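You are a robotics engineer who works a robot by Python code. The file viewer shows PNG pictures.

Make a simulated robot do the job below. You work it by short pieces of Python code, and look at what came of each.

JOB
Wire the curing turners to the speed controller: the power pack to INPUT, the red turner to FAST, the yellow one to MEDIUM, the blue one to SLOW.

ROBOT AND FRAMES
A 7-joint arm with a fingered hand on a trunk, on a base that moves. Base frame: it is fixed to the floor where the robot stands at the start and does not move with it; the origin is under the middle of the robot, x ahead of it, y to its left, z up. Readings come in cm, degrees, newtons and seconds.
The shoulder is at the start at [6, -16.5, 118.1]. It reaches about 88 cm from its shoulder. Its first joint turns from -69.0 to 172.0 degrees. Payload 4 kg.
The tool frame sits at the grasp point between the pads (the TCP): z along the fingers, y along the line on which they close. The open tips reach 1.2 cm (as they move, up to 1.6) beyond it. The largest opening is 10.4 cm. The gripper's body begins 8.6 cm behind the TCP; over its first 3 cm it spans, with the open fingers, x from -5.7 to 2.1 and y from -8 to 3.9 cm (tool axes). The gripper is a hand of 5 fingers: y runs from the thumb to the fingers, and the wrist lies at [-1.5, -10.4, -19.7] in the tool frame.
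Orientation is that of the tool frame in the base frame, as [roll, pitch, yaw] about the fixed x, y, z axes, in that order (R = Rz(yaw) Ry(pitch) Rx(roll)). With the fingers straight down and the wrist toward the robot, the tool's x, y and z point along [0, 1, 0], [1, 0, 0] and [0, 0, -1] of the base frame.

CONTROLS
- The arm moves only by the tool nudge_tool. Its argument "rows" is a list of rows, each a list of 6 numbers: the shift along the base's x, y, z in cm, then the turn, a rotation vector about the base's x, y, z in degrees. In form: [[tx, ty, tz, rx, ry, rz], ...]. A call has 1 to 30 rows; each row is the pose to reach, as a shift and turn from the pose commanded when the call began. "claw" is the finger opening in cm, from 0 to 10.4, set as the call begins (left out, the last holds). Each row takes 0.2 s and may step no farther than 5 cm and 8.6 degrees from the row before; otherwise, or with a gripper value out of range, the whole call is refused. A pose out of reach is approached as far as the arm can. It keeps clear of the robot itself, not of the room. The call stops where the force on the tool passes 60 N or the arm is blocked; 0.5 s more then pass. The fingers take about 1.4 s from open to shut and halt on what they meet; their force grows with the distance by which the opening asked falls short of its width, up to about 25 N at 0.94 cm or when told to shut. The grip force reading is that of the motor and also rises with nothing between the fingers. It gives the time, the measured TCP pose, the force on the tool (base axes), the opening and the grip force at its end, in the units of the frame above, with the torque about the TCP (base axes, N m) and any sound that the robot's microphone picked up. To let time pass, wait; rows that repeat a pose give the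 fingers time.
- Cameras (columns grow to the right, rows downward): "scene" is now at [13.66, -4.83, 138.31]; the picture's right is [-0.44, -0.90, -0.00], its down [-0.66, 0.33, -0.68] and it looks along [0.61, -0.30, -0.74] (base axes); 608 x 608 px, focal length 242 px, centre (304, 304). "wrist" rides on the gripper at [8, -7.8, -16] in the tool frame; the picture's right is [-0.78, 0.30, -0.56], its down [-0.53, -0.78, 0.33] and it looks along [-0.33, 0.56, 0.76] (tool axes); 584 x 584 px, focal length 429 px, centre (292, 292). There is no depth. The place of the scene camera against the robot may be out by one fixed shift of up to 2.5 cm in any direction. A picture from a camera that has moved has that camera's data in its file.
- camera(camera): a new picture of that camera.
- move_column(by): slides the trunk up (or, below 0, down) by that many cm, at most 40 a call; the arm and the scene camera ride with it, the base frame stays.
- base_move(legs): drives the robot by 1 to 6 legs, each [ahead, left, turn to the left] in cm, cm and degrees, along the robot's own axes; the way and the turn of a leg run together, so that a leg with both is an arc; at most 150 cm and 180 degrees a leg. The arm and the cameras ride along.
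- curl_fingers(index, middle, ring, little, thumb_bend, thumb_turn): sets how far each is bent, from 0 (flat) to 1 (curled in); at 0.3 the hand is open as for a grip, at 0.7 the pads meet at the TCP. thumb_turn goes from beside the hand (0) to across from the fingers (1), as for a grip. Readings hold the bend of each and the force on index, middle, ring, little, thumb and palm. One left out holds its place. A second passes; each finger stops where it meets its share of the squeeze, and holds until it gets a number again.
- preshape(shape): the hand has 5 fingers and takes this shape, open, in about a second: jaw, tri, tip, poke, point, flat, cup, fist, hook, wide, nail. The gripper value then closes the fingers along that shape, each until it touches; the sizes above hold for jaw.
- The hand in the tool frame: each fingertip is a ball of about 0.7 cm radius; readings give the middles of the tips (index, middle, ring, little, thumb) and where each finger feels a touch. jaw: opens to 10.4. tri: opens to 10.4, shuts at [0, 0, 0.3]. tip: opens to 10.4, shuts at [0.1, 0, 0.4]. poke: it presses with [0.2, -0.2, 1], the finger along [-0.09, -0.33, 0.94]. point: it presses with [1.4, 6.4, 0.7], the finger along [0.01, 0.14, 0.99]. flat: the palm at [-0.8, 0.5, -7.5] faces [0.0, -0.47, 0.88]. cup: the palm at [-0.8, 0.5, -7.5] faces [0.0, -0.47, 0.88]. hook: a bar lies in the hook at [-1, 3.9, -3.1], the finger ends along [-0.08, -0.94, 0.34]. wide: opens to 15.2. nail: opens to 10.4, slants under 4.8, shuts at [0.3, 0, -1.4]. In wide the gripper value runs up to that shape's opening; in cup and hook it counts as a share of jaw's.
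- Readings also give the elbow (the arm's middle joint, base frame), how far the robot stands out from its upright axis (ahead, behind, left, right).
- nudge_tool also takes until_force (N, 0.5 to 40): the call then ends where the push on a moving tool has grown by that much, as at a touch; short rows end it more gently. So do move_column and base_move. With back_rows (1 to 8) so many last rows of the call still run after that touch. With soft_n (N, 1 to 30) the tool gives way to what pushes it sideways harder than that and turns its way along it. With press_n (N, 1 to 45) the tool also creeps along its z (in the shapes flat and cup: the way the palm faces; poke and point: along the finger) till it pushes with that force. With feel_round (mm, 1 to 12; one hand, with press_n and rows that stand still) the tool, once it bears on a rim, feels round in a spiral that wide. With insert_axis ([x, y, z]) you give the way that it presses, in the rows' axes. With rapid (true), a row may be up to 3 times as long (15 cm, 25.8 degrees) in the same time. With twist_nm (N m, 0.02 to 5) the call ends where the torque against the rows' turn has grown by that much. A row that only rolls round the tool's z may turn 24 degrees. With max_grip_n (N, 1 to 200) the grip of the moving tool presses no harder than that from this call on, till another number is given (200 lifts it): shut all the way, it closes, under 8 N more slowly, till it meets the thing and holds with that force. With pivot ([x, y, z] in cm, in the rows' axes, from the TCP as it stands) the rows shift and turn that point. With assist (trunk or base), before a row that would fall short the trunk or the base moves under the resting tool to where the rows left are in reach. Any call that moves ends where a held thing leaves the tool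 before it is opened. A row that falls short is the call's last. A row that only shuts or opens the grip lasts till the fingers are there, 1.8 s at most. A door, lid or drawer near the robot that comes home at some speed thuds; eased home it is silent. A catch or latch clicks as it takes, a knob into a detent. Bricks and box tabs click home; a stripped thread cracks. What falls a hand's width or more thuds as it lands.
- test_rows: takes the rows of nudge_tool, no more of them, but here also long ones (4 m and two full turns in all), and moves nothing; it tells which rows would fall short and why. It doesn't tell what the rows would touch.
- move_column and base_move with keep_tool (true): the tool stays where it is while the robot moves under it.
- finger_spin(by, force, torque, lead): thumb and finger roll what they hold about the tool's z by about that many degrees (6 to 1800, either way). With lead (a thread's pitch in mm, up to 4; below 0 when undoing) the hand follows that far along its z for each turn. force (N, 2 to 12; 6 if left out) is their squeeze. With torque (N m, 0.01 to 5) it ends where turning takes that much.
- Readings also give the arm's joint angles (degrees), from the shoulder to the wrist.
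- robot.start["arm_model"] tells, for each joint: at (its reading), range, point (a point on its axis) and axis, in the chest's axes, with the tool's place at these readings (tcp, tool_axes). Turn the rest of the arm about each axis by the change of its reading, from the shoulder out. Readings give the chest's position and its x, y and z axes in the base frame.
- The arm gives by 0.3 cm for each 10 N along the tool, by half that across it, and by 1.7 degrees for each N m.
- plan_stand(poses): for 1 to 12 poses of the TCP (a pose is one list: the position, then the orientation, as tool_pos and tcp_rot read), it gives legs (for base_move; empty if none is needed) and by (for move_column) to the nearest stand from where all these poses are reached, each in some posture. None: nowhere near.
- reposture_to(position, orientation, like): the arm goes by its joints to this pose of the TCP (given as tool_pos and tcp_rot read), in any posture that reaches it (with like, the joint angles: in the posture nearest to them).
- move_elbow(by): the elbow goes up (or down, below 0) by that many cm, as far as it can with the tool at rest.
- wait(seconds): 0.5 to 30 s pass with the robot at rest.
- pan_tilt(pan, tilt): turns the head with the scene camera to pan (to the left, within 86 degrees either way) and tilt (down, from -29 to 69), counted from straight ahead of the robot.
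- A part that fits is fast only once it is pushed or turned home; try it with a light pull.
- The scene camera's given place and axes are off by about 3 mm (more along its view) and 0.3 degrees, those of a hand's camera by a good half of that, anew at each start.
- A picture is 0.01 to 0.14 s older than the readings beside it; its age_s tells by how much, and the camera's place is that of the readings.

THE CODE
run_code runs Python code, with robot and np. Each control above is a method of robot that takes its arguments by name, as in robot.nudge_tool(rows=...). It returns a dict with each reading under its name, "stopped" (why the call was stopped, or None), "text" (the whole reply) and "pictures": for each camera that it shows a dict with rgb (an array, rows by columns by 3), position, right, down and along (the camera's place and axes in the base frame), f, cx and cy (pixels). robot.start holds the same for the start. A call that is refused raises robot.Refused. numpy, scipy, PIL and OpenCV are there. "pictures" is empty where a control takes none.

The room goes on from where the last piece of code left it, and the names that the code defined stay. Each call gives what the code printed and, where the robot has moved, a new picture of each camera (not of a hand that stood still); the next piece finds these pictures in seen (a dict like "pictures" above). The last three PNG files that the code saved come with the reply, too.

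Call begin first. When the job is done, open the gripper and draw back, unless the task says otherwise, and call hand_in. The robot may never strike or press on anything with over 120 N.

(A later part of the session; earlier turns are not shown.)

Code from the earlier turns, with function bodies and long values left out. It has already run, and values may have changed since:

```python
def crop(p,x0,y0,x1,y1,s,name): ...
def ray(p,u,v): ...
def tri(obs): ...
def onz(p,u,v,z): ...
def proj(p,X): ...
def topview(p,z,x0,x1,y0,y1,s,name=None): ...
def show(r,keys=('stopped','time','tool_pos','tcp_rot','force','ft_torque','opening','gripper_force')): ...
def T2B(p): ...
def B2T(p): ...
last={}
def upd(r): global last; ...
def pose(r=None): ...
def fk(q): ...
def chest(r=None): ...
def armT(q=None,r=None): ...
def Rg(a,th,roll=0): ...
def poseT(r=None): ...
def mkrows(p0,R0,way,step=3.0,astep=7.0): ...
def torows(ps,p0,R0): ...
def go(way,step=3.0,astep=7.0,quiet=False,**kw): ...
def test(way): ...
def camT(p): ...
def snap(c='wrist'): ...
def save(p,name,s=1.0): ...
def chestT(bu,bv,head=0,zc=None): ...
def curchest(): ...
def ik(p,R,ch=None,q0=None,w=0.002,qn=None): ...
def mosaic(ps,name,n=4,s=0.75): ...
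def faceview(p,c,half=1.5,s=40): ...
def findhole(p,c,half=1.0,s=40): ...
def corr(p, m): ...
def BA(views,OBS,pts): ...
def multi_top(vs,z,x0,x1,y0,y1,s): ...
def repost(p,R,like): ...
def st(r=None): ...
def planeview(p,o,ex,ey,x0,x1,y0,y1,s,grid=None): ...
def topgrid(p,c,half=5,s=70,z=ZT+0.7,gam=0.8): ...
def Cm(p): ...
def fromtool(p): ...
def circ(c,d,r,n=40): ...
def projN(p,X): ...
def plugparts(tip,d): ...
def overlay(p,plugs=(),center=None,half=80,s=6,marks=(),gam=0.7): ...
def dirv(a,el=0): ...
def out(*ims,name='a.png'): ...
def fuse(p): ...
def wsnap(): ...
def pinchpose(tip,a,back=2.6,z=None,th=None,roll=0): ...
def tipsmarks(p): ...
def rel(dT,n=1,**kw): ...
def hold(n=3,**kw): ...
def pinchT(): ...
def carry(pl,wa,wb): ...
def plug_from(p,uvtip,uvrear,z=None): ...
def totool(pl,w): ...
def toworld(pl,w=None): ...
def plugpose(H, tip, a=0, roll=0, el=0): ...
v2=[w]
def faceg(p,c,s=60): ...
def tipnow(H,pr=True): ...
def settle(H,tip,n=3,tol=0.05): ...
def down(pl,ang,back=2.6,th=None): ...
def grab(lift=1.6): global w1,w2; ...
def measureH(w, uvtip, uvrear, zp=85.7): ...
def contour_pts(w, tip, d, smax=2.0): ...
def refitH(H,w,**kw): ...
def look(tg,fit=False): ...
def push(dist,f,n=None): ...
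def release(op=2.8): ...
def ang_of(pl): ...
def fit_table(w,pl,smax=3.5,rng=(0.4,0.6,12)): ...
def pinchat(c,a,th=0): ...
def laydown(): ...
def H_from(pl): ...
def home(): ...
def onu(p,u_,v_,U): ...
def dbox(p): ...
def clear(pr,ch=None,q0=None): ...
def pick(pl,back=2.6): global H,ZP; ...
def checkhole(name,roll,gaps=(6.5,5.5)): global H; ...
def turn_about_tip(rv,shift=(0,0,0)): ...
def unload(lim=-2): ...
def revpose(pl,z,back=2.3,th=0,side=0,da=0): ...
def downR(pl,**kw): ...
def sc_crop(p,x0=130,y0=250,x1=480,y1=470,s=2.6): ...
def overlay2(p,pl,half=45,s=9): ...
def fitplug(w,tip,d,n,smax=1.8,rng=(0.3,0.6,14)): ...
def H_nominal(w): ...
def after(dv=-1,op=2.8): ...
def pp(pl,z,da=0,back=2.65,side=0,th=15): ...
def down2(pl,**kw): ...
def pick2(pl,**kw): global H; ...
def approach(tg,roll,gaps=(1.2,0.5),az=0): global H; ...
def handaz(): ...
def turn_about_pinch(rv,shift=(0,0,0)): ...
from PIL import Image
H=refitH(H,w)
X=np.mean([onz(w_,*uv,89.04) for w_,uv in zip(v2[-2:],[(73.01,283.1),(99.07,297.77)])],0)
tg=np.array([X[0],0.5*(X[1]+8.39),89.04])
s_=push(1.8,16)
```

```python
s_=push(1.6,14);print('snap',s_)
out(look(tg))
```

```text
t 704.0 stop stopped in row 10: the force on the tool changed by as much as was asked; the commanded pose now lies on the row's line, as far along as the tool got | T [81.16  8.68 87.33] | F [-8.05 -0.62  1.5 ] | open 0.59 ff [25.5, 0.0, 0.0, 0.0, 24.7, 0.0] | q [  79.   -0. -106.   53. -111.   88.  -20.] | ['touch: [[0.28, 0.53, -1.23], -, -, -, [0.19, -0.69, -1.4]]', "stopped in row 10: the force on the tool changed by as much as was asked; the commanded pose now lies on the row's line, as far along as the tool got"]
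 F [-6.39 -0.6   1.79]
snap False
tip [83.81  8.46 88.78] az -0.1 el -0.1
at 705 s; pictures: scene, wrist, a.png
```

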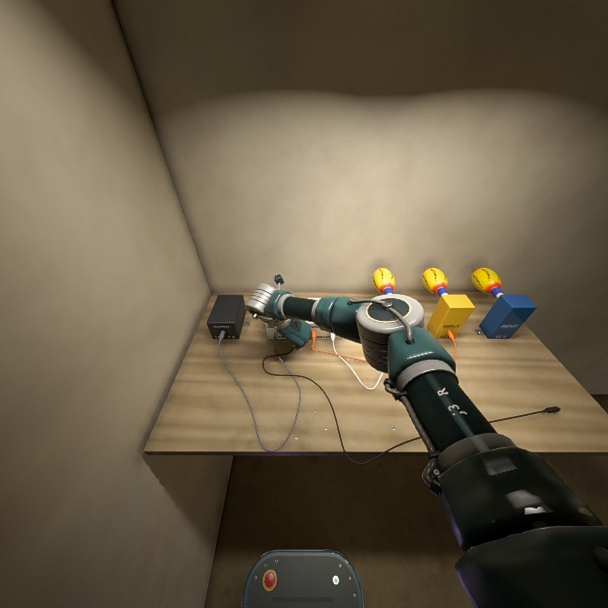

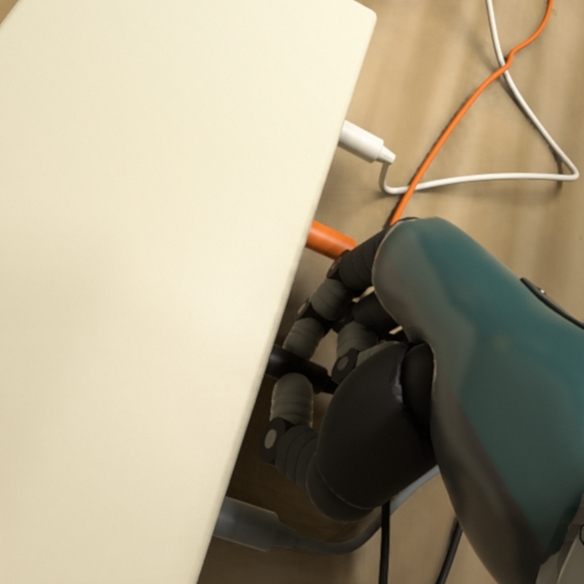

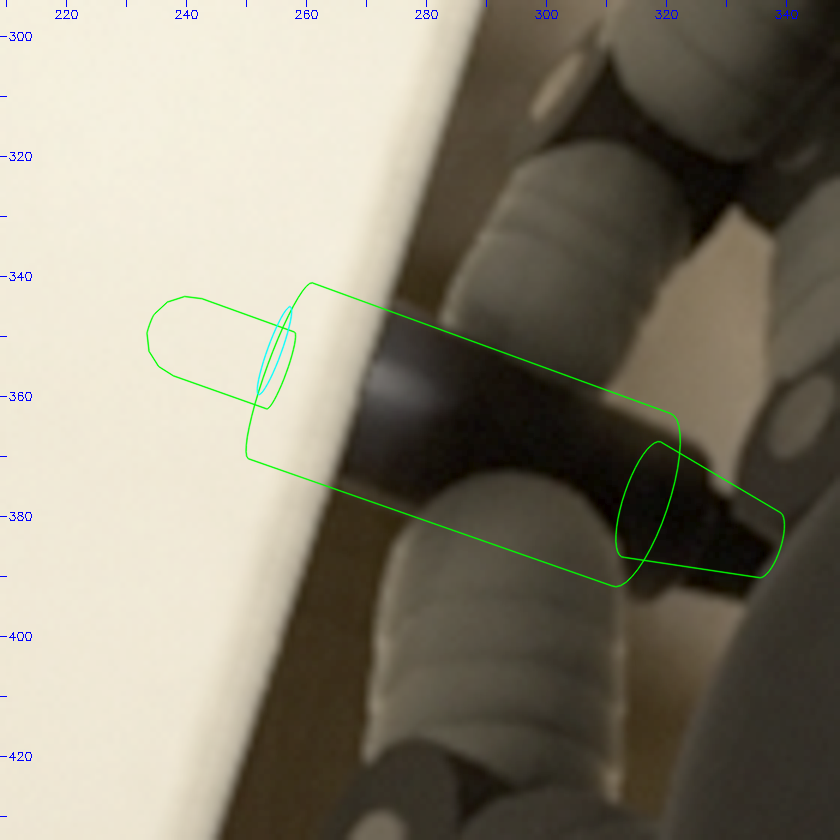

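```python
rel([-0.2,-0.12,0.2],2);upd(robot.wait(seconds=1));st();print(last['ft_torque'],handaz())
out(look(tg))
```

```text
t 706.3 stop None | T [81.1   8.53 87.66] | F [-2.35  1.3  -2.14] | open 0.49 ff [23.9, 0.0, 0.0, 0.1, 24.7, 0.0] | q [  79.    0. -106.   54. -111.   88.  -20.] | ['touch: [[0.3, 0.46, -1.35], -, -, -, [0.18, -0.77, -1.33]]']
[-0.02, 0.03, -0.02] -5.1
tip [83.78  8.38 89.07] az -0.1 el -0.1
at 706 s; pictures: scene, wrist, a.png
```

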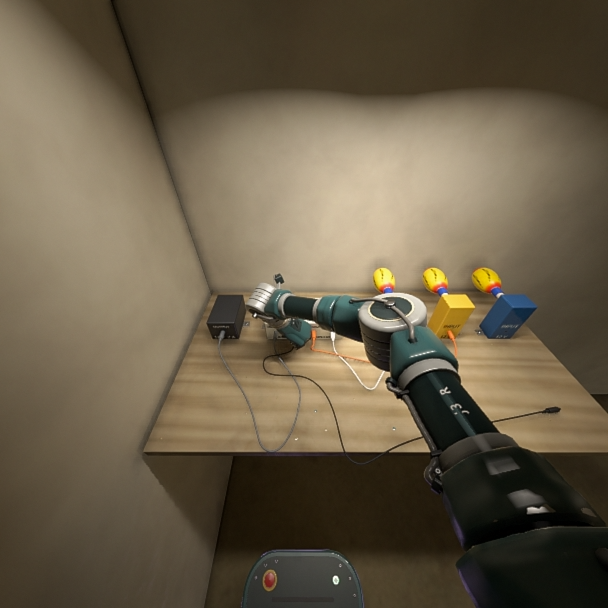

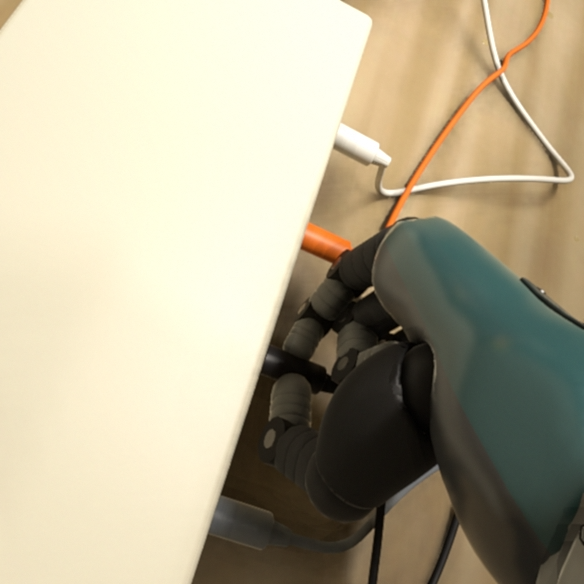

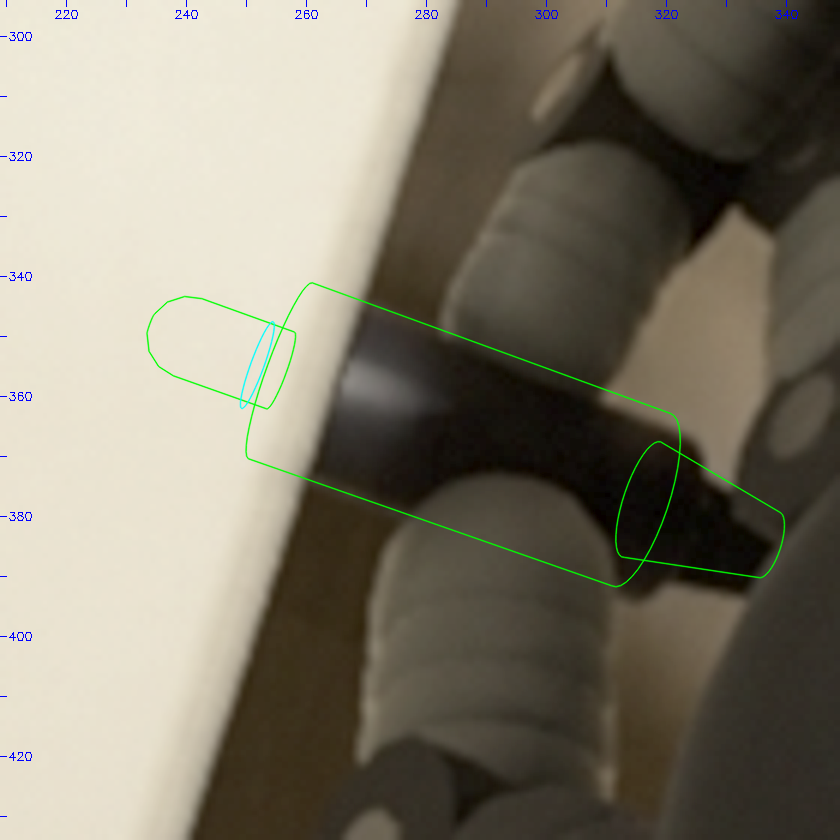

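```python
rel([1.7,0,0],17,until_force=17);st();s_='snap' in last['text'];print(last['ft_torque'])
upd(robot.wait(seconds=0.5));st();print('snap',s_)
out(look(tg))
```

```text
t 710.2 stop stopped in row 17: the force on the tool changed by as much as was asked; the commanded pose now lies on the row's line, as far along as the tool got | T [81.75  8.44 87.65] | F [-7.6  -0.82  1.3 ] | open 0.51 ff [25.5, 0.0, 0.0, 0.0, 24.9, 0.0] | q [  76.   -1. -100.   50. -117.   90.  -23.] | ['touch: [[0.33, 0.49, -1.33], -, -, -, [0.0, -0.75, -1.42]]', 'heard: snap', "stopped in row 17: the force on the tool changed by as much as was asked; the commanded pose now lies on the row's line, as far along as the tool got"]
[-0.01, -0.1, -0.05]
t 710.7 stop None | T [81.75  8.43 87.66] | F [-7.73 -0.48  0.74] | open 0.5 ff [25.4, 0.1, 0.0, 0.0, 25.4, 0.1] | q [  76.   -0. -100.   51. -117.   90.  -23.] | ['touch: [[0.21, 0.48, -1.25], -, -, -, [0.02, -0.71, -1.44]]']
snap True
tip [84.43  8.29 89.08] az -0.2 el -0.1
at 711 s; pictures: scene, wrist, a.png
```

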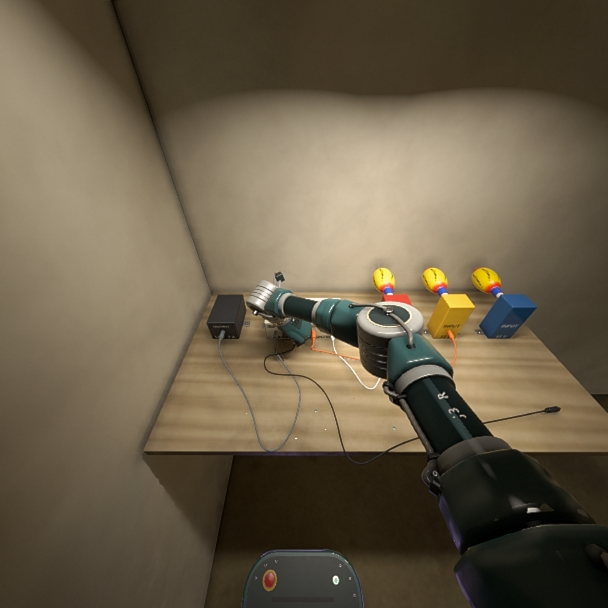

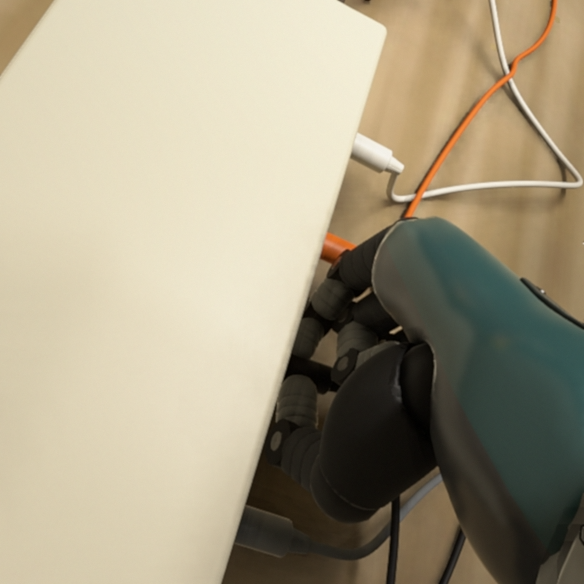

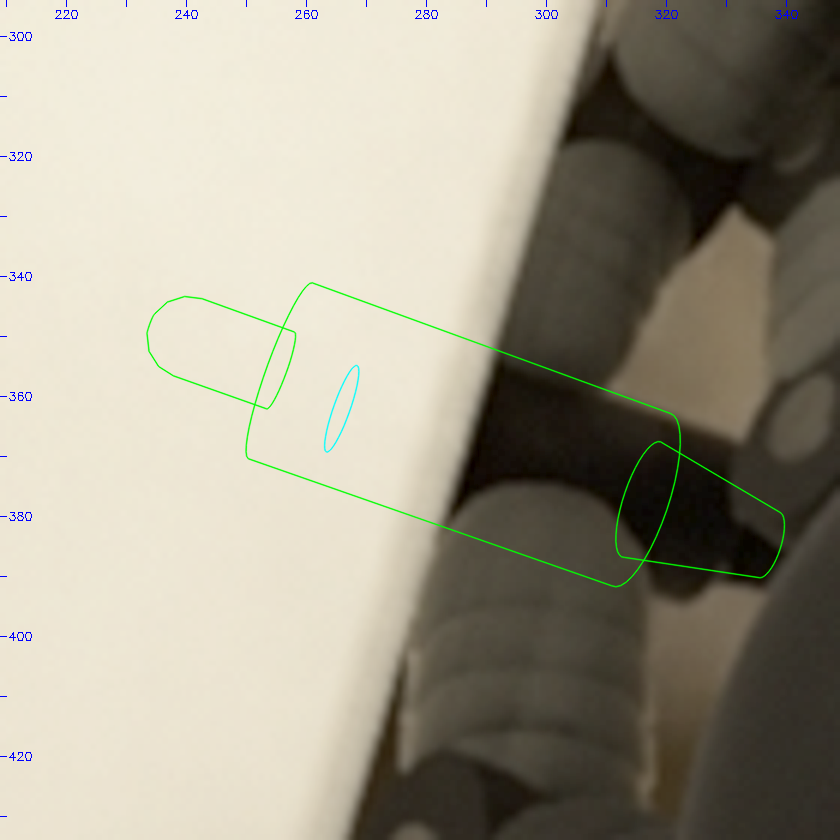

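```python
w=after(0,2.2)
```

```text
t 714.7 stop None | T [81.55  8.37 87.65] | F [1.31 0.06 1.24] | open 0.59 ff [11.0, 0.0, 0.0, 0.0, 11.3, 0.0] | q [  77.    0. -100.   52. -117.   90.  -22.] | ['touch: [[0.39, 0.53, -1.2], -, -, -, [0.02, -0.73, -1.5]]']
tip [84.3   8.24 89.08] az -0.2 el -0.1
t 717.1 stop None | T [81.6   8.37 87.64] | F [0.31 0.19 0.33] | open 2.24 ff [1.1, 0.0, 0.0, 0.0, 0.0, 0.0] | q [  77.    0. -100.   52. -117.   90.  -22.] | ['touch: [[0.0, 4.75, -2.91], -, -, -, -]']
t 718.9 stop None | T [80.4   7.73 90.97] | F [ 0.34 -0.64  0.6 ] | open 2.16 ff [0.0, 0.0, 0.1, 0.1, 0.1, 0.0] | q [  80.    4.  -99.   61. -115.   94.  -19.] | []
t 720.3 stop None | T [73.43  7.89 94.07] | F [-0.19 -0.55 -0.1 ] | open 2.16 ff [0.0, 0.0, 0.0, 0.0, 0.0, 0.0] | q [  82.   11.  -97.   83. -113.  102.   -6.] | []
at 720 s; pictures: scene, wrist, a.png
```

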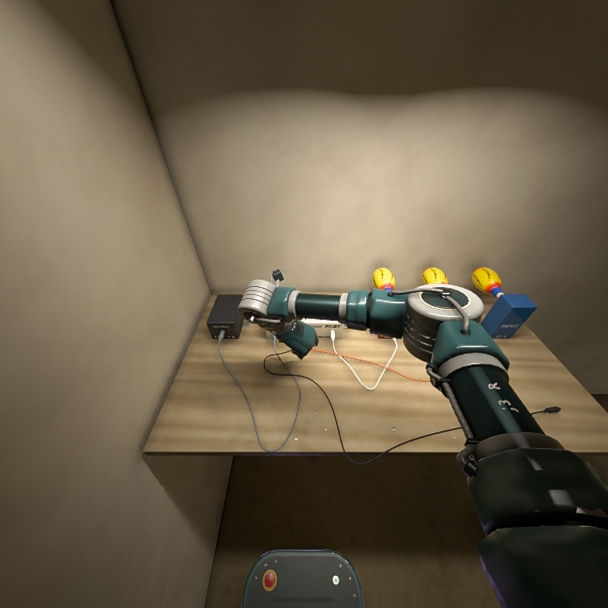

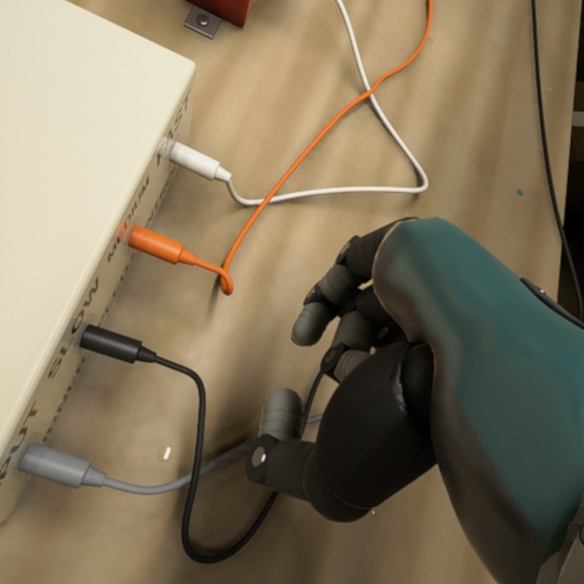

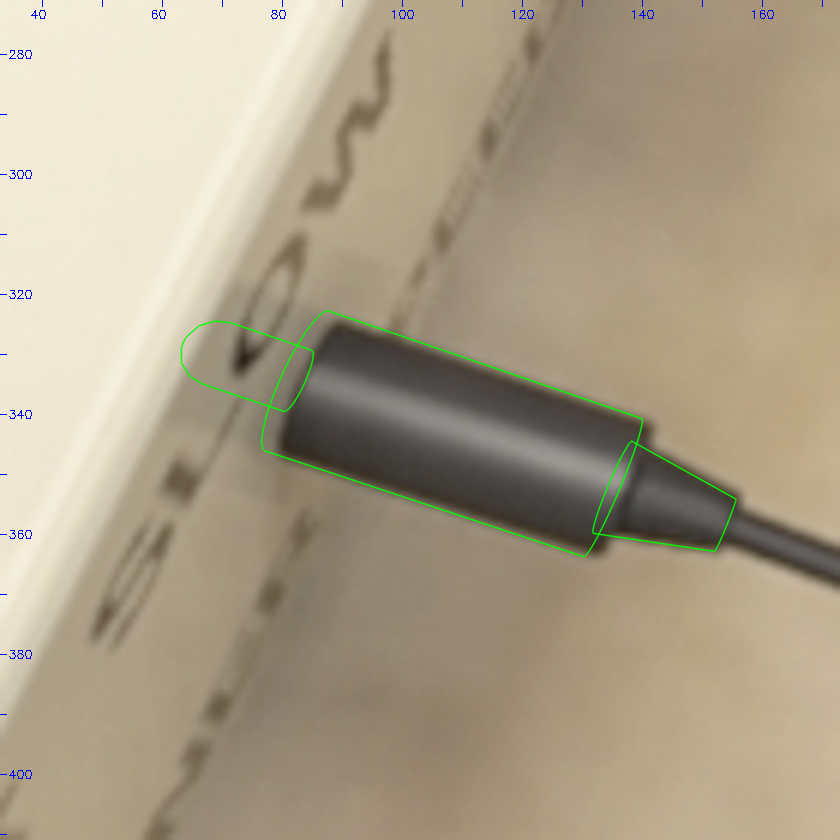

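```python
rel([-5,0,12],5);st()
upd(robot.base_move(legs=[[0,-32,0]]));st();print(last['robot x, y, heading'])
s=snap('scene')
Image.fromarray(s['rgb']).resize((1216,1216),Image.LANCZOS).save('sc.png')
```

```text
t 721.7 stop None | T [ 68.57   7.72 105.95] | F [0.84 0.39 0.2 ] | open 2.16 ff [0.0, 0.0, 0.0, 0.0, 0.1, 0.0] | q [ 105.   13. -106.   97.  -90.  100.    2.] | []
t 724.6 stop None | T [ 68.38 -24.8  106.16] | F [ 0.36 -0.23 -0.2 ] | open 2.16 ff [0.0, 0.0, 0.0, 0.1, 0.0, 0.0] | q [ 105.   13. -106.   97.  -90.  100.    2.] | []
[11.09, -29.19, -12.6]
at 725 s; pictures: scene, wrist, sc.png
```

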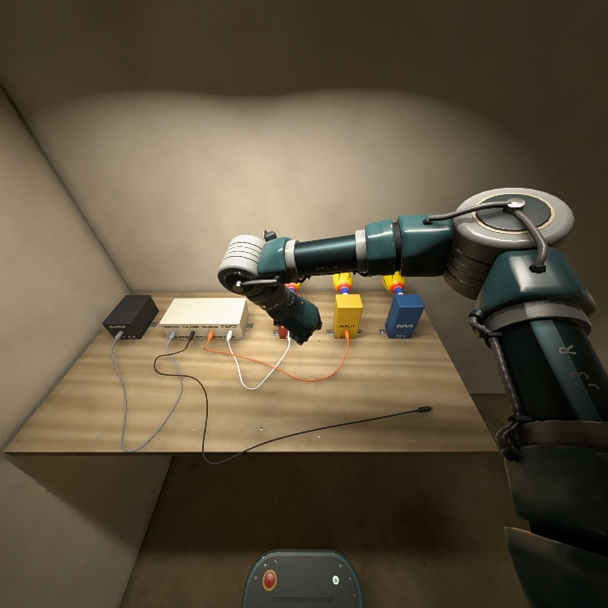

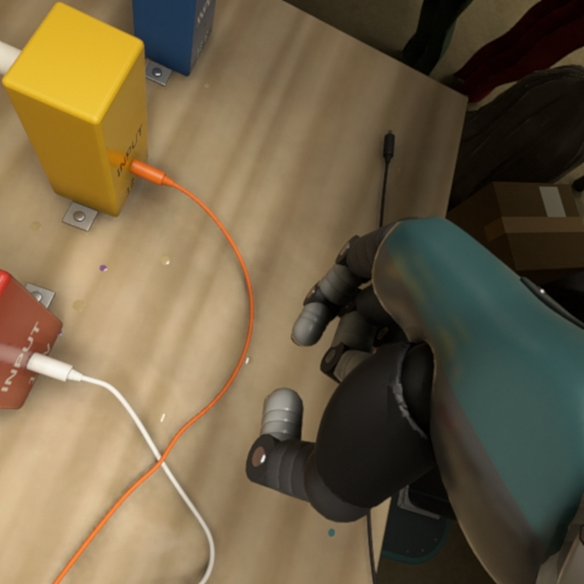

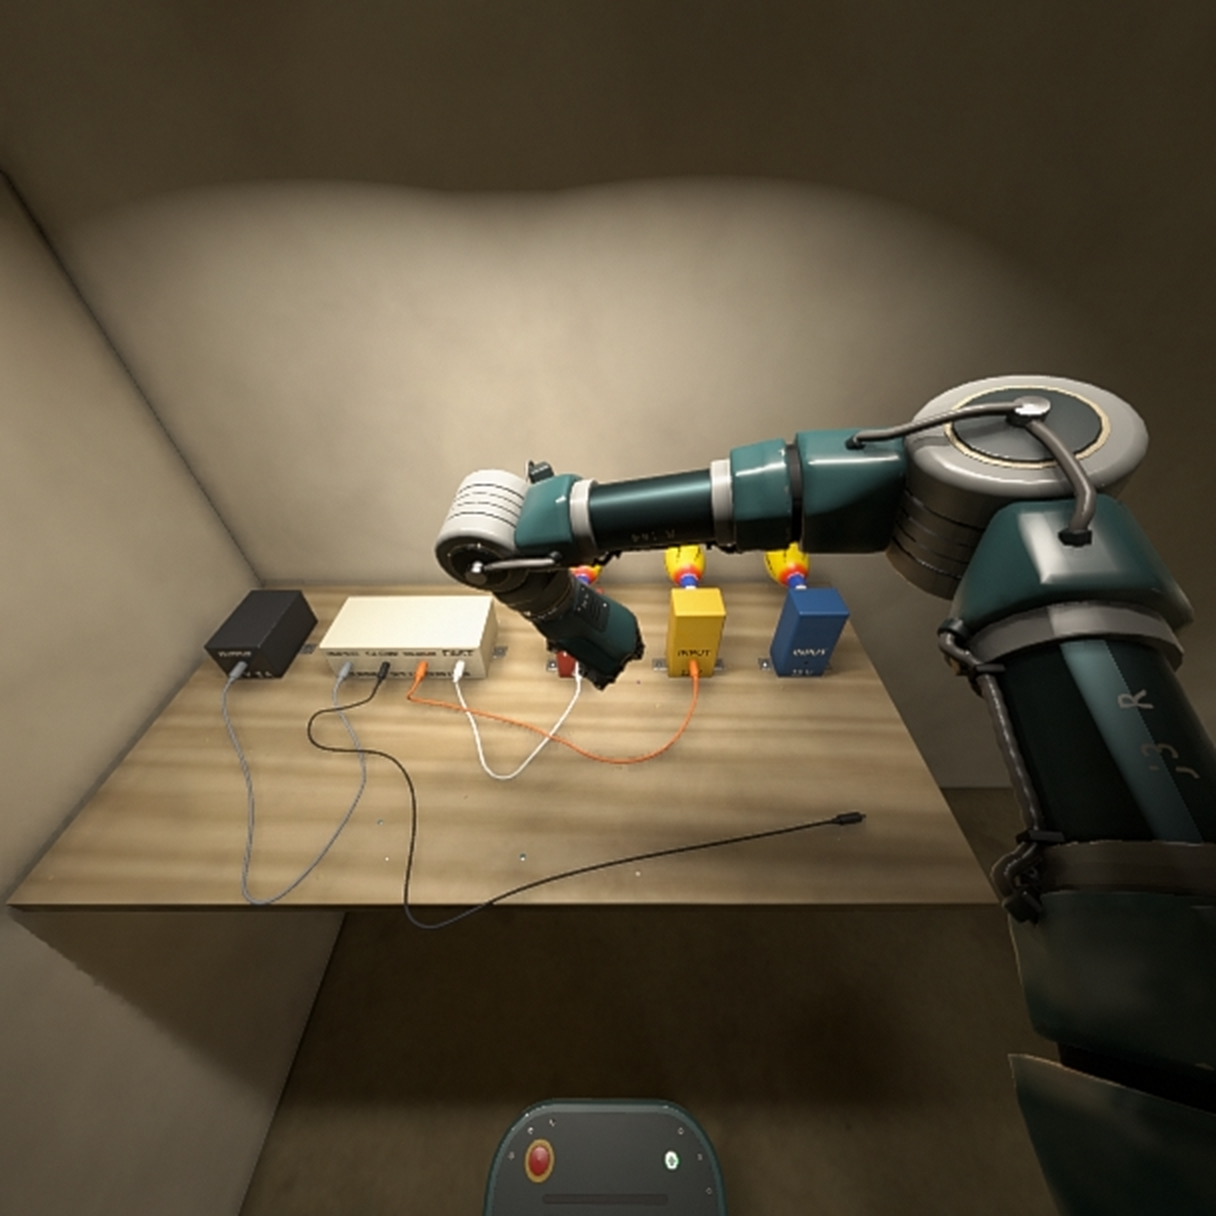

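```python
w=wsnap()
print(plug_from(s,(866/2,817/2),(835/2,822/2),z=85.7))
pl,a=plug_from(w,(390,130),(388,160),z=85.7)
out(topgrid(w,pl[0]-2*pl[1],5,70,z=85.7))
print(B2T(np.r_[last['robot x, y, heading'][:2],0]))
for z in (100,94,86): clear(pp(pl,z))
tg=np.array([82.85,-58.68,89.05])
for g in (7,-1): clear(plugpose(H,tg-[g,0,0],0,25))
print(test([pp(pl,100),pp(pl,94),pp(pl,86),pp(pl,92),plugpose(H,tg-[7,0,0],0,25),plugpose(H,tg+[1.5,0,0],0,25)]))
```

```text
plug [ 60.15 -59.18  85.7 ] len 4.21 ang -81.6
((array([ 60.15, -59.18,  85.7 ]), array([ 0.15, -0.99, -0.  ])), np.float64(-81.63629205932692))
plug [ 59.64 -60.12  85.7 ] len 4.25 ang -80.5
[ 17.01 -26.19   0.  ]
q [ 103.   51. -123.   97.  -75.  105.   37.] err 0.0 margin 10 wrist 17.6 fore 22.5 cam 20.3 palm 18.3
q [  93.   50. -119.   94.  -80.  101.   37.] err 0.0 margin 14 wrist 13.5 fore 18.6 cam 16.1 palm 15.2
q [  80.   47. -114.   86.  -87.   96.   36.] err 0.0 margin 19 wrist 10.0 fore 14.8 cam 12.6 palm 11.8
q [  71.   59.  -92.   90. -117.   73.  -40.] err 0.0 margin 42 wrist 12.3 fore 18.1 cam 7.1 palm 9.1
q [  75.   47.  -94.   69. -111.   70.  -50.] err 0.0 margin 45 wrist 6.3 fore 11.9 cam 5.5 palm 1.1
every row is in reach
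fingertips at the last pose, as now bent (base frame): [[66.8, -76.1, 88.1], [65.4, -74.9, 91.8], [63.7, -74.3, 92.4], [62.6, -73.9, 92.8], [67.8, -73.0, 89.8]]
at 725 s; pictures: scene, wrist, a.png
```

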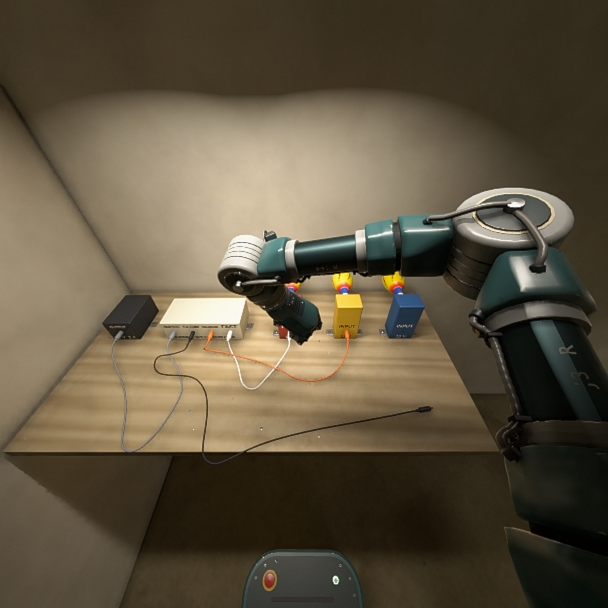

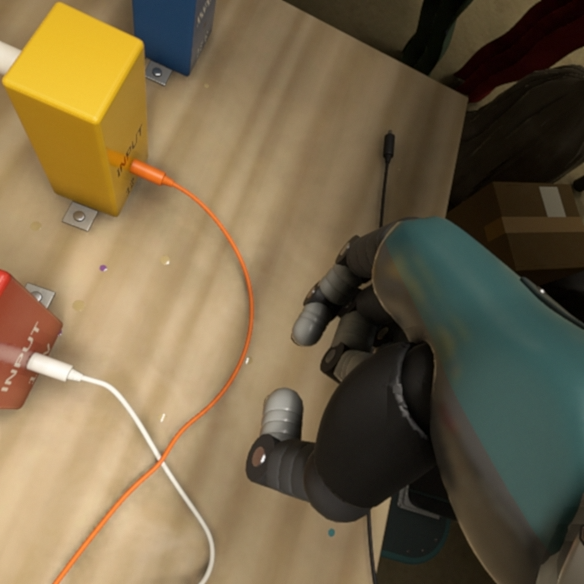

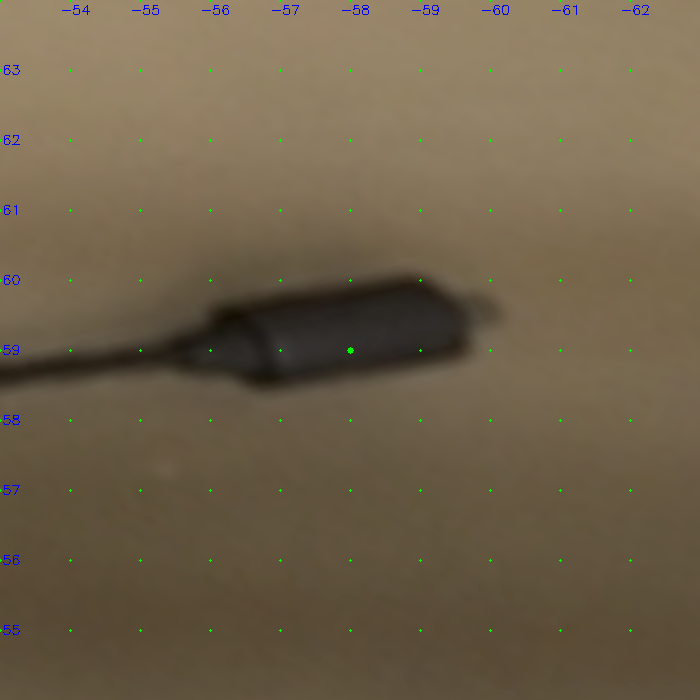

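```python
pl=(np.array([59.6,-60.1,85.7]),dirv(-81))
way=[pp(pl,101),pp(pl,94)]
print(test(way))
go(way,step=2.5,astep=6,claw=2.4,until_force=6);hold(2)
w=wsnap()
out(overlay(w,[pl],half=70))
```

```text
every row is in reach
fingertips at the last pose, as now bent (base frame): [[44.0, -68.5, 93.8], [46.2, -66.8, 96.7], [46.6, -64.9, 97.2], [46.9, -63.7, 97.5], [47.7, -68.7, 93.9]]
t 742.4 stop None | T [ 59.19 -57.61  92.52] | F [-0.56 -0.73 -0.2 ] | open 2.32 ff [0.0, 0.0, 0.1, 0.0, 0.0, 0.0] | q [  96.   48. -124.   94.  -78.   98.   38.] | []
at 743 s; pictures: scene, wrist, a.png
```

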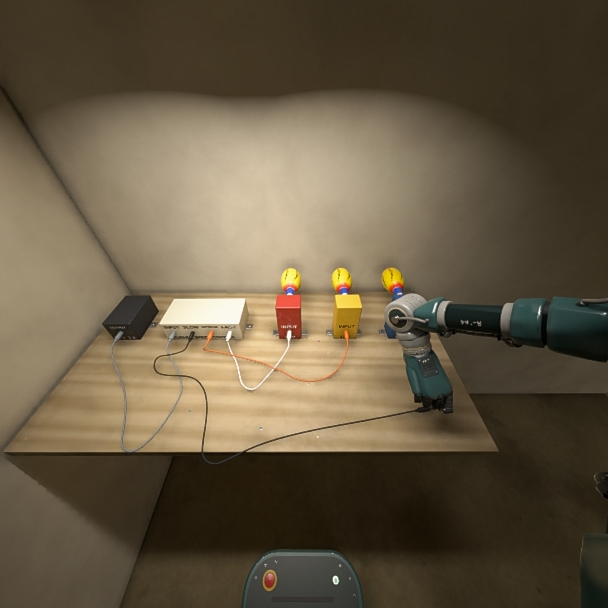

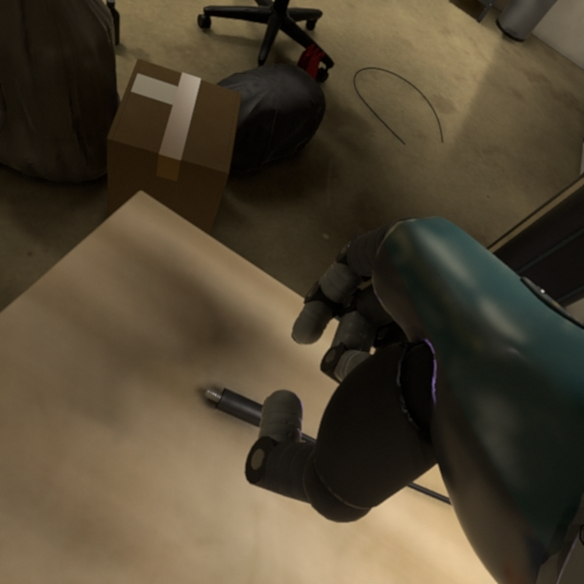

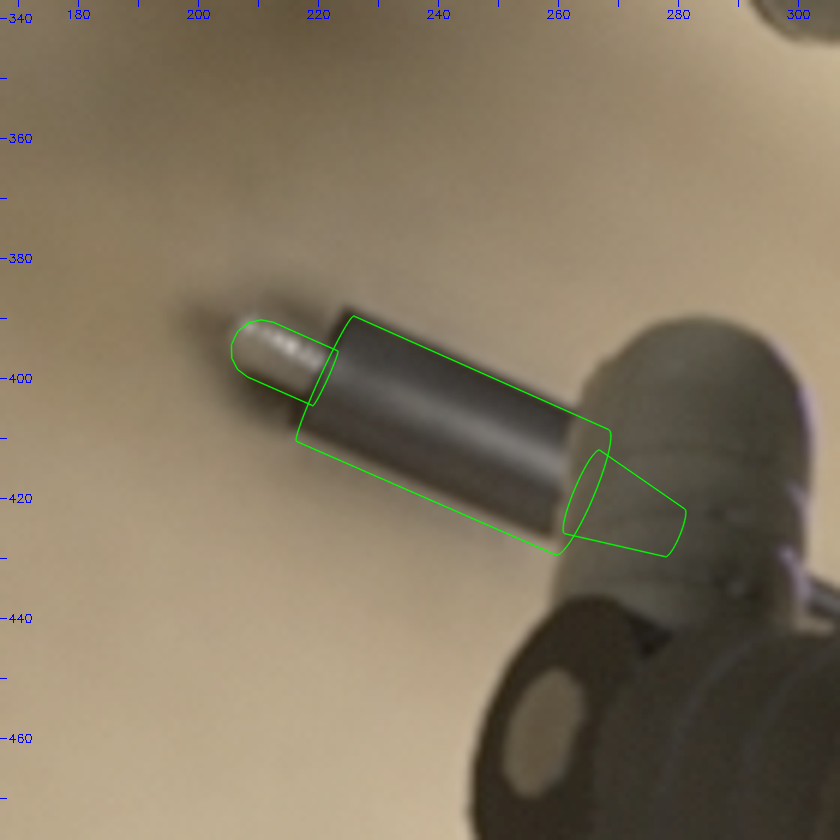

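```python
pl=(np.array([59.52,-60.15,85.7]),dirv(-81))
go(pp(pl,88.7),step=1.2,astep=4,until_force=4);hold(2)
w=wsnap()
out(overlay(w,[pl],half=70))
```

```text
t 745.4 stop None | T [ 59.11 -57.61  87.07] | F [-0.36  0.23 -0.3 ] | open 2.32 ff [0.0, 0.1, 0.1, 0.0, 0.0, 0.0] | q [  90.   45. -125.   89.  -80.   93.   37.] | []
at 746 s; pictures: scene, wrist, a.png
```

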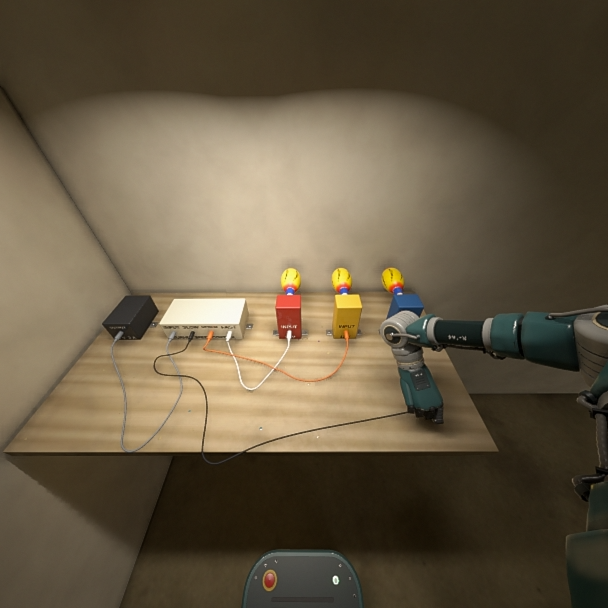

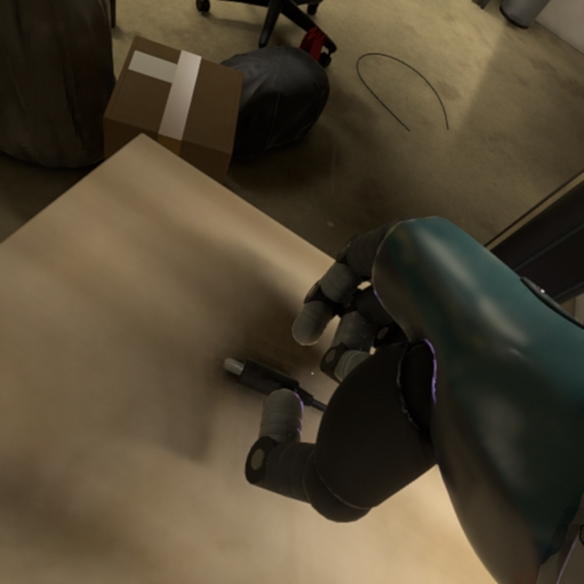

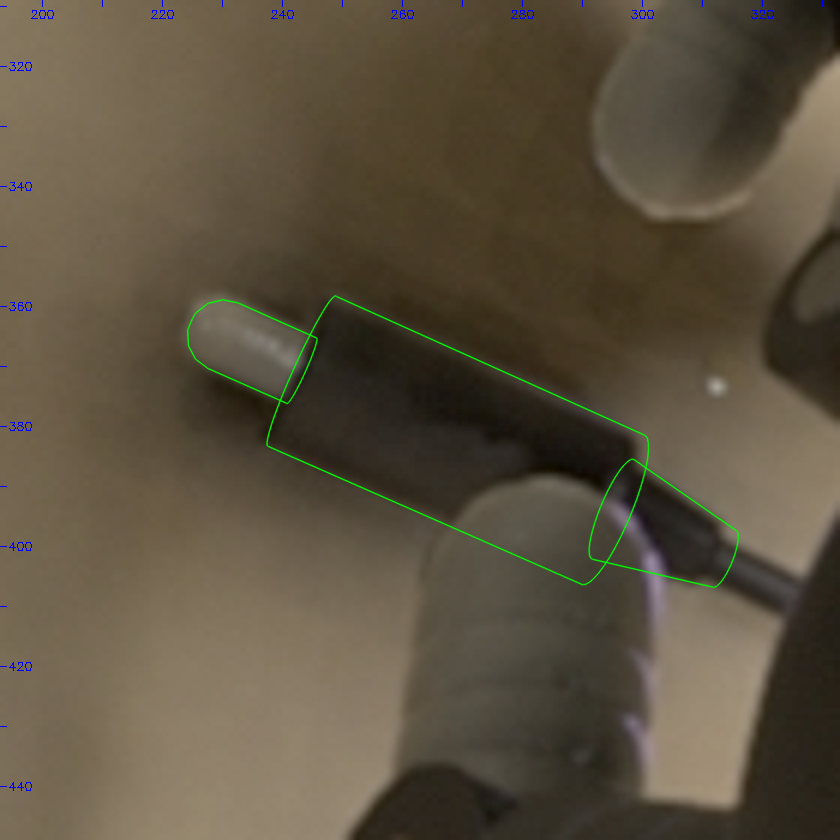

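```python
pl=(np.array([59.5,-60.2,85.7]),dirv(-81))
ok=pick2(pl);print(ok,handaz())
```

```text
t 750.5 stop stopped in row 15: the force on the tool changed by as much as was asked; the commanded pose now lies on the row's line, as far along as the tool got | T [ 59.25 -57.65  84.23] | F [-0.92  0.01  1.2 ] | open 2.38 ff [0.1, 0.0, 0.0, 0.0, 0.8, 0.0] | q [  86.   44. -125.   85.  -81.   91.   36.] | ['touch: [-, -, -, -, [-0.25, -2.21, -0.73]]', "stopped in row 15: the force on the tool changed by as much as was asked; the commanded pose now lies on the row's line, as far along as the tool got"]
pinch [ 59.18 -57.54  85.65]
t 753.1 stop None | T [ 59.38 -57.71  84.31] | F [ 0.33 -0.37  2.47] | open 0.89 ff [6.6, 0.0, 0.1, 0.0, 5.2, 0.0] | q [  86.   43. -125.   85.  -81.   91.   36.] | ['touch: [[0.22, 0.68, -1.2], -, -, -, [0.26, -0.79, -1.44]]']
t 754.5 stop None | T [ 59.23 -57.63  85.83] | F [-0.16 -0.39 -0.13] | open 0.83 ff [3.1, 0.0, 0.0, 0.0, 3.2, 0.0] | q [  88.   45. -125.   87.  -81.   92.   36.] | ['touch: [[0.25, 0.54, -1.28], -, -, -, [0.19, -0.71, -1.35]]']
t 757.8 stop None | T [ 59.23 -57.63  85.82] | F [-0.15  0.12 -0.26] | open 0.58 ff [10.1, 0.0, 0.1, 0.0, 9.8, 0.0] | q [  88.   45. -125.   87.  -81.   92.   36.] | ['touch: [[0.32, 0.48, -1.3], -, -, -, [0.3, -0.74, -1.41]]']
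H [ 2.72 -0.13 -0.68] [0.97 0.01 0.26]
H [ 2.73 -0.23 -0.68] [ 0.97 -0.    0.26]
True -81.3
at 758 s; pictures: scene, wrist, b.png
```

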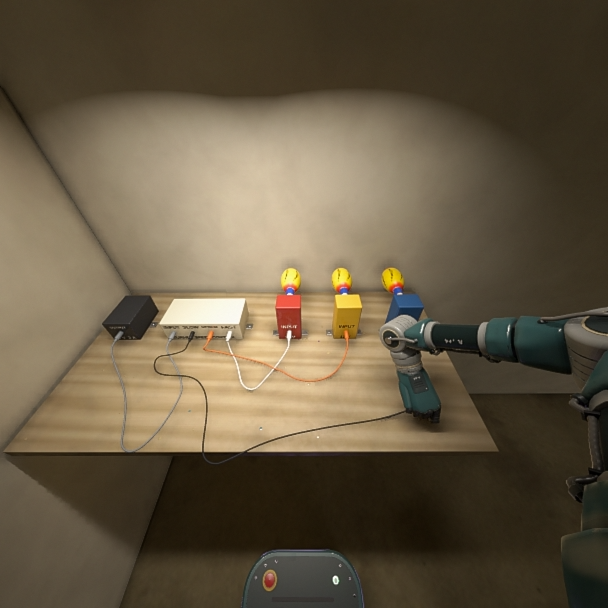

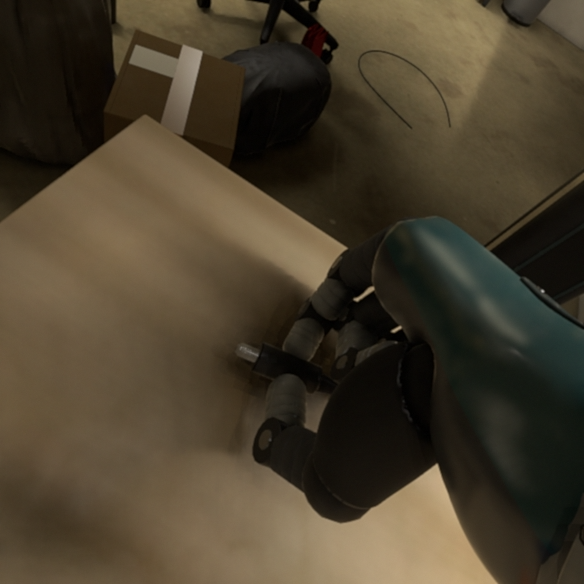

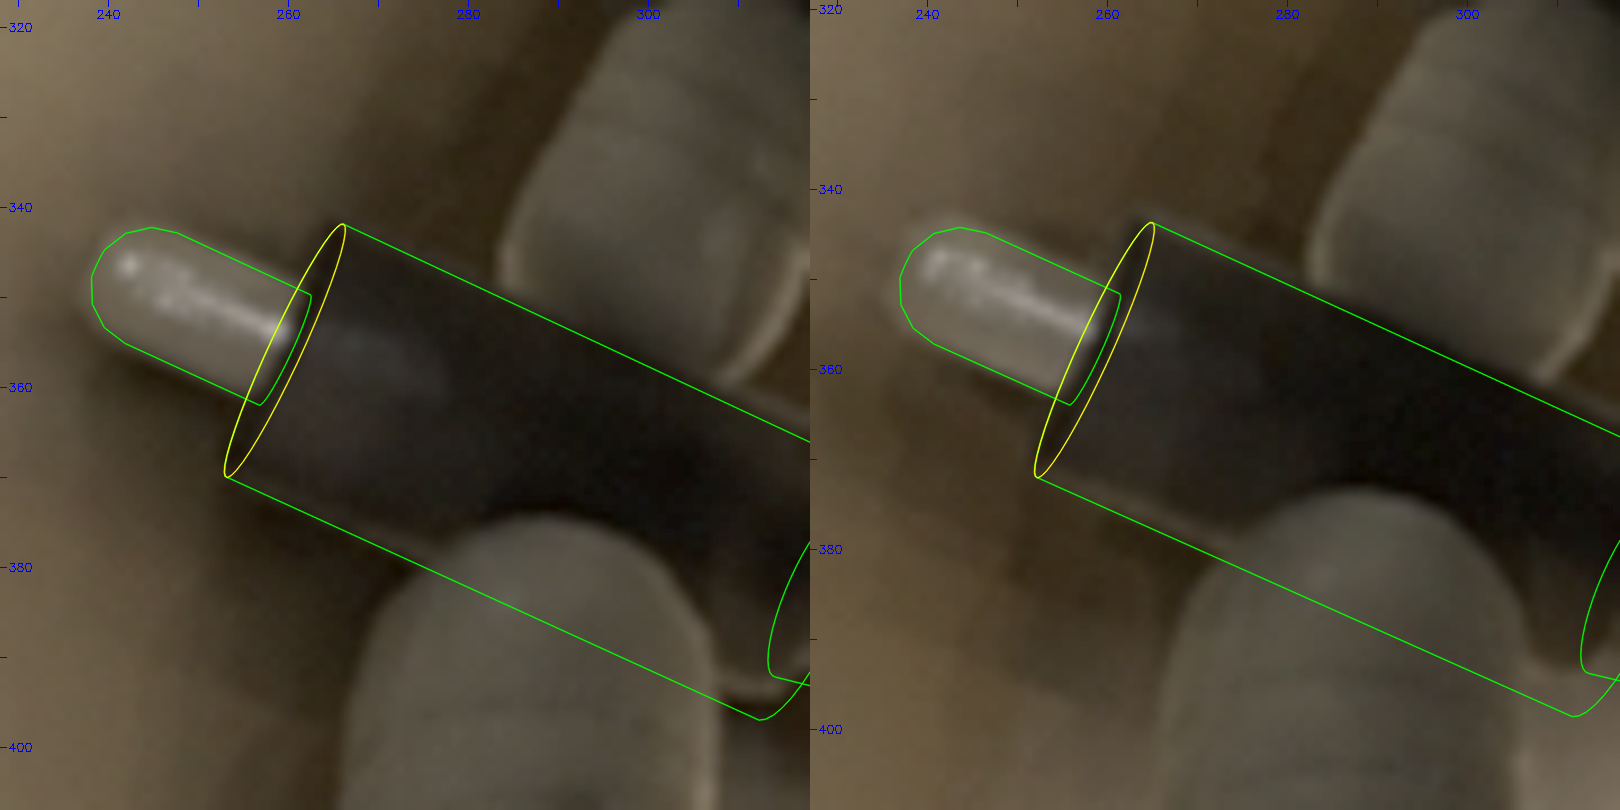

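```python
way=[plugpose(H,[60,-60,91],-81,0),plugpose(H,[65,-59,91],-40,12),plugpose(H,[70,-58.7,90.5],0,25),plugpose(H,tg-[7,0,0],0,25)]
for p_ in way: clear(p_)
print(test(way))
go(way,step=1.5,astep=5,until_force=5)
if not last['stopped']:
    w=checkhole('blue',25);print(handaz())
```

```text
q [  88.   49. -117.   91.  -83.   99.   37.] err 0.0 margin 16 wrist 11.7 fore 16.8 cam 14.4 palm 13.6
q [  84.   57. -110.  107. -112.   93.   11.] err 0.0 margin 22 wrist 17.8 fore 22.7 cam 14.6 palm 18.0
q [  71.   70.  -93.  105. -121.   71.  -38.] err 0.0 margin 39 wrist 18.7 fore 24.4 cam 12.6 palm 15.0
q [  74.   61.  -96.   92. -118.   68.  -43.] err 0.0 margin 46 wrist 12.9 fore 18.8 cam 7.5 palm 9.1
every row is in reach
fingertips at the last pose, as now bent (base frame): [[59.2, -73.9, 88.5], [56.8, -74.2, 92.7], [55.1, -73.7, 92.9], [53.8, -73.3, 93.2], [59.5, -72.0, 89.6]]
t 766.2 stop None | T [ 73.44 -58.47  87.65] | F [-0.63  0.07 -0.4 ] | open 0.56 ff [9.9, 0.0, 0.0, 0.0, 9.9, 0.0] | q [  93.   58. -122.   92. -110.   59.  -38.] | ['touch: [[0.4, 0.41, -1.24], -, -, -, [0.09, -0.74, -1.37]]']
H [ 2.82 -0.29 -0.65] [ 0.96 -0.06  0.26]
blue (array([ 82.85, -58.64,  88.51]), array([ 91.7 , 278.98]), 0.9256305694580078)
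H [ 2.82 -0.29 -0.65] [ 0.96 -0.06  0.26]
blue (array([ 82.85, -58.59,  88.51]), array([110.34, 299.78]), 0.8975221514701843)
-3.1
at 769 s; pictures: scene, wrist, a.png
```

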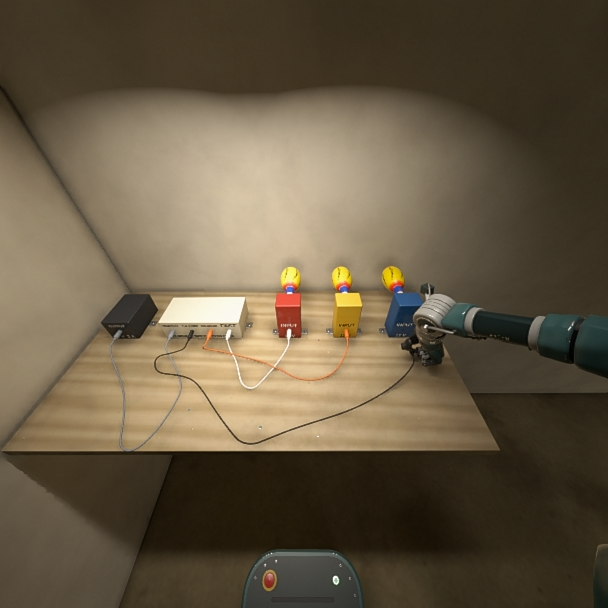

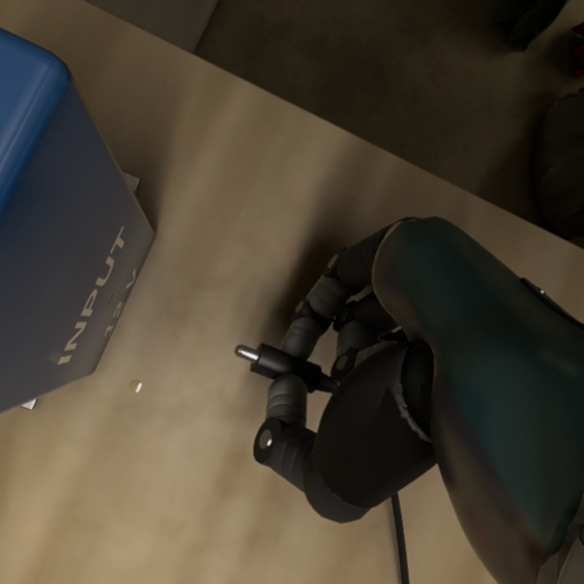

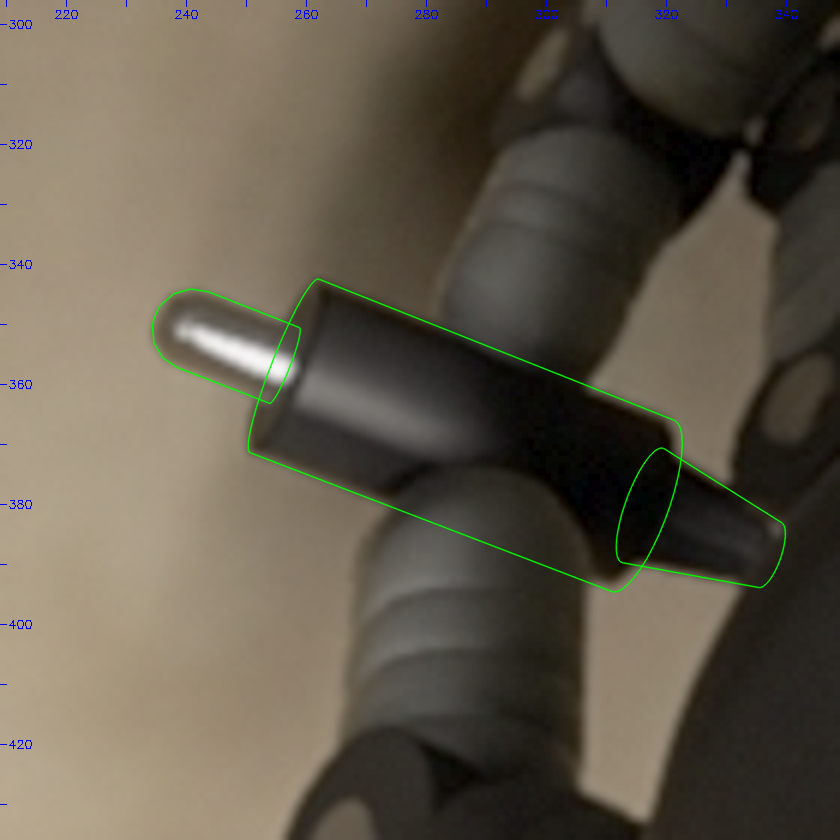

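```python
obs=[(v2[-2],(91.7,278.98)),(v2[-1],(110.34,299.78))]
for w_,uv in obs: print(onz(w_,*uv,89.04), 'cam',w_['position'])
print('foot',onz(w,155,235,85.05),onz(w,92,373,85.05))
ims=[]
for gap,dz in ((12,0),(9,0)):
    go(plugpose(H,tg-[gap,0,dz],0,25),step=1,astep=3,quiet=True);hold(2);w_=wsnap();v2.append(w_)
    X,uv,sc_=findhole(w_,np.array([tg[0],tg[1],88.9]));print(X,uv,sc_,onz(w_,*uv,89.04));obs.append((w_,uv))
    ims.append(overlay(w_,[],center=uv,half=50,s=7,marks=[circ(X,np.array([1.,0,0]),0.31)],gam=0.5))
A=np.zeros((3,3));b=np.zeros(3)
for w_,uv in obs:
    o,d=ray(w_,*uv);d=d/np.linalg.norm(d);M=np.eye(3)-np.outer(d,d);A+=M;b+=M@o
print('tri',np.linalg.solve(A,b))
out(*ims)
```

```text
[ 82.7  -58.64  89.04] cam [ 77.6  -58.67 106.98]
[ 82.74 -58.6   89.04] cam [ 79.08 -58.94 106.86]
foot [ 82.92 -62.25  85.05] [ 82.94 -55.07  85.05]
[ 82.85 -58.12  89.46] [-86.78 237.09] 0.0 [ 83.11 -58.09  89.04]
[ 82.85 -58.67  88.64] [ 13.05 265.94] 0.9603278040885925 [ 82.68 -58.68  89.04]
tri [ 82.42 -58.53  90.08]
at 773 s; pictures: scene, wrist, a.png
```

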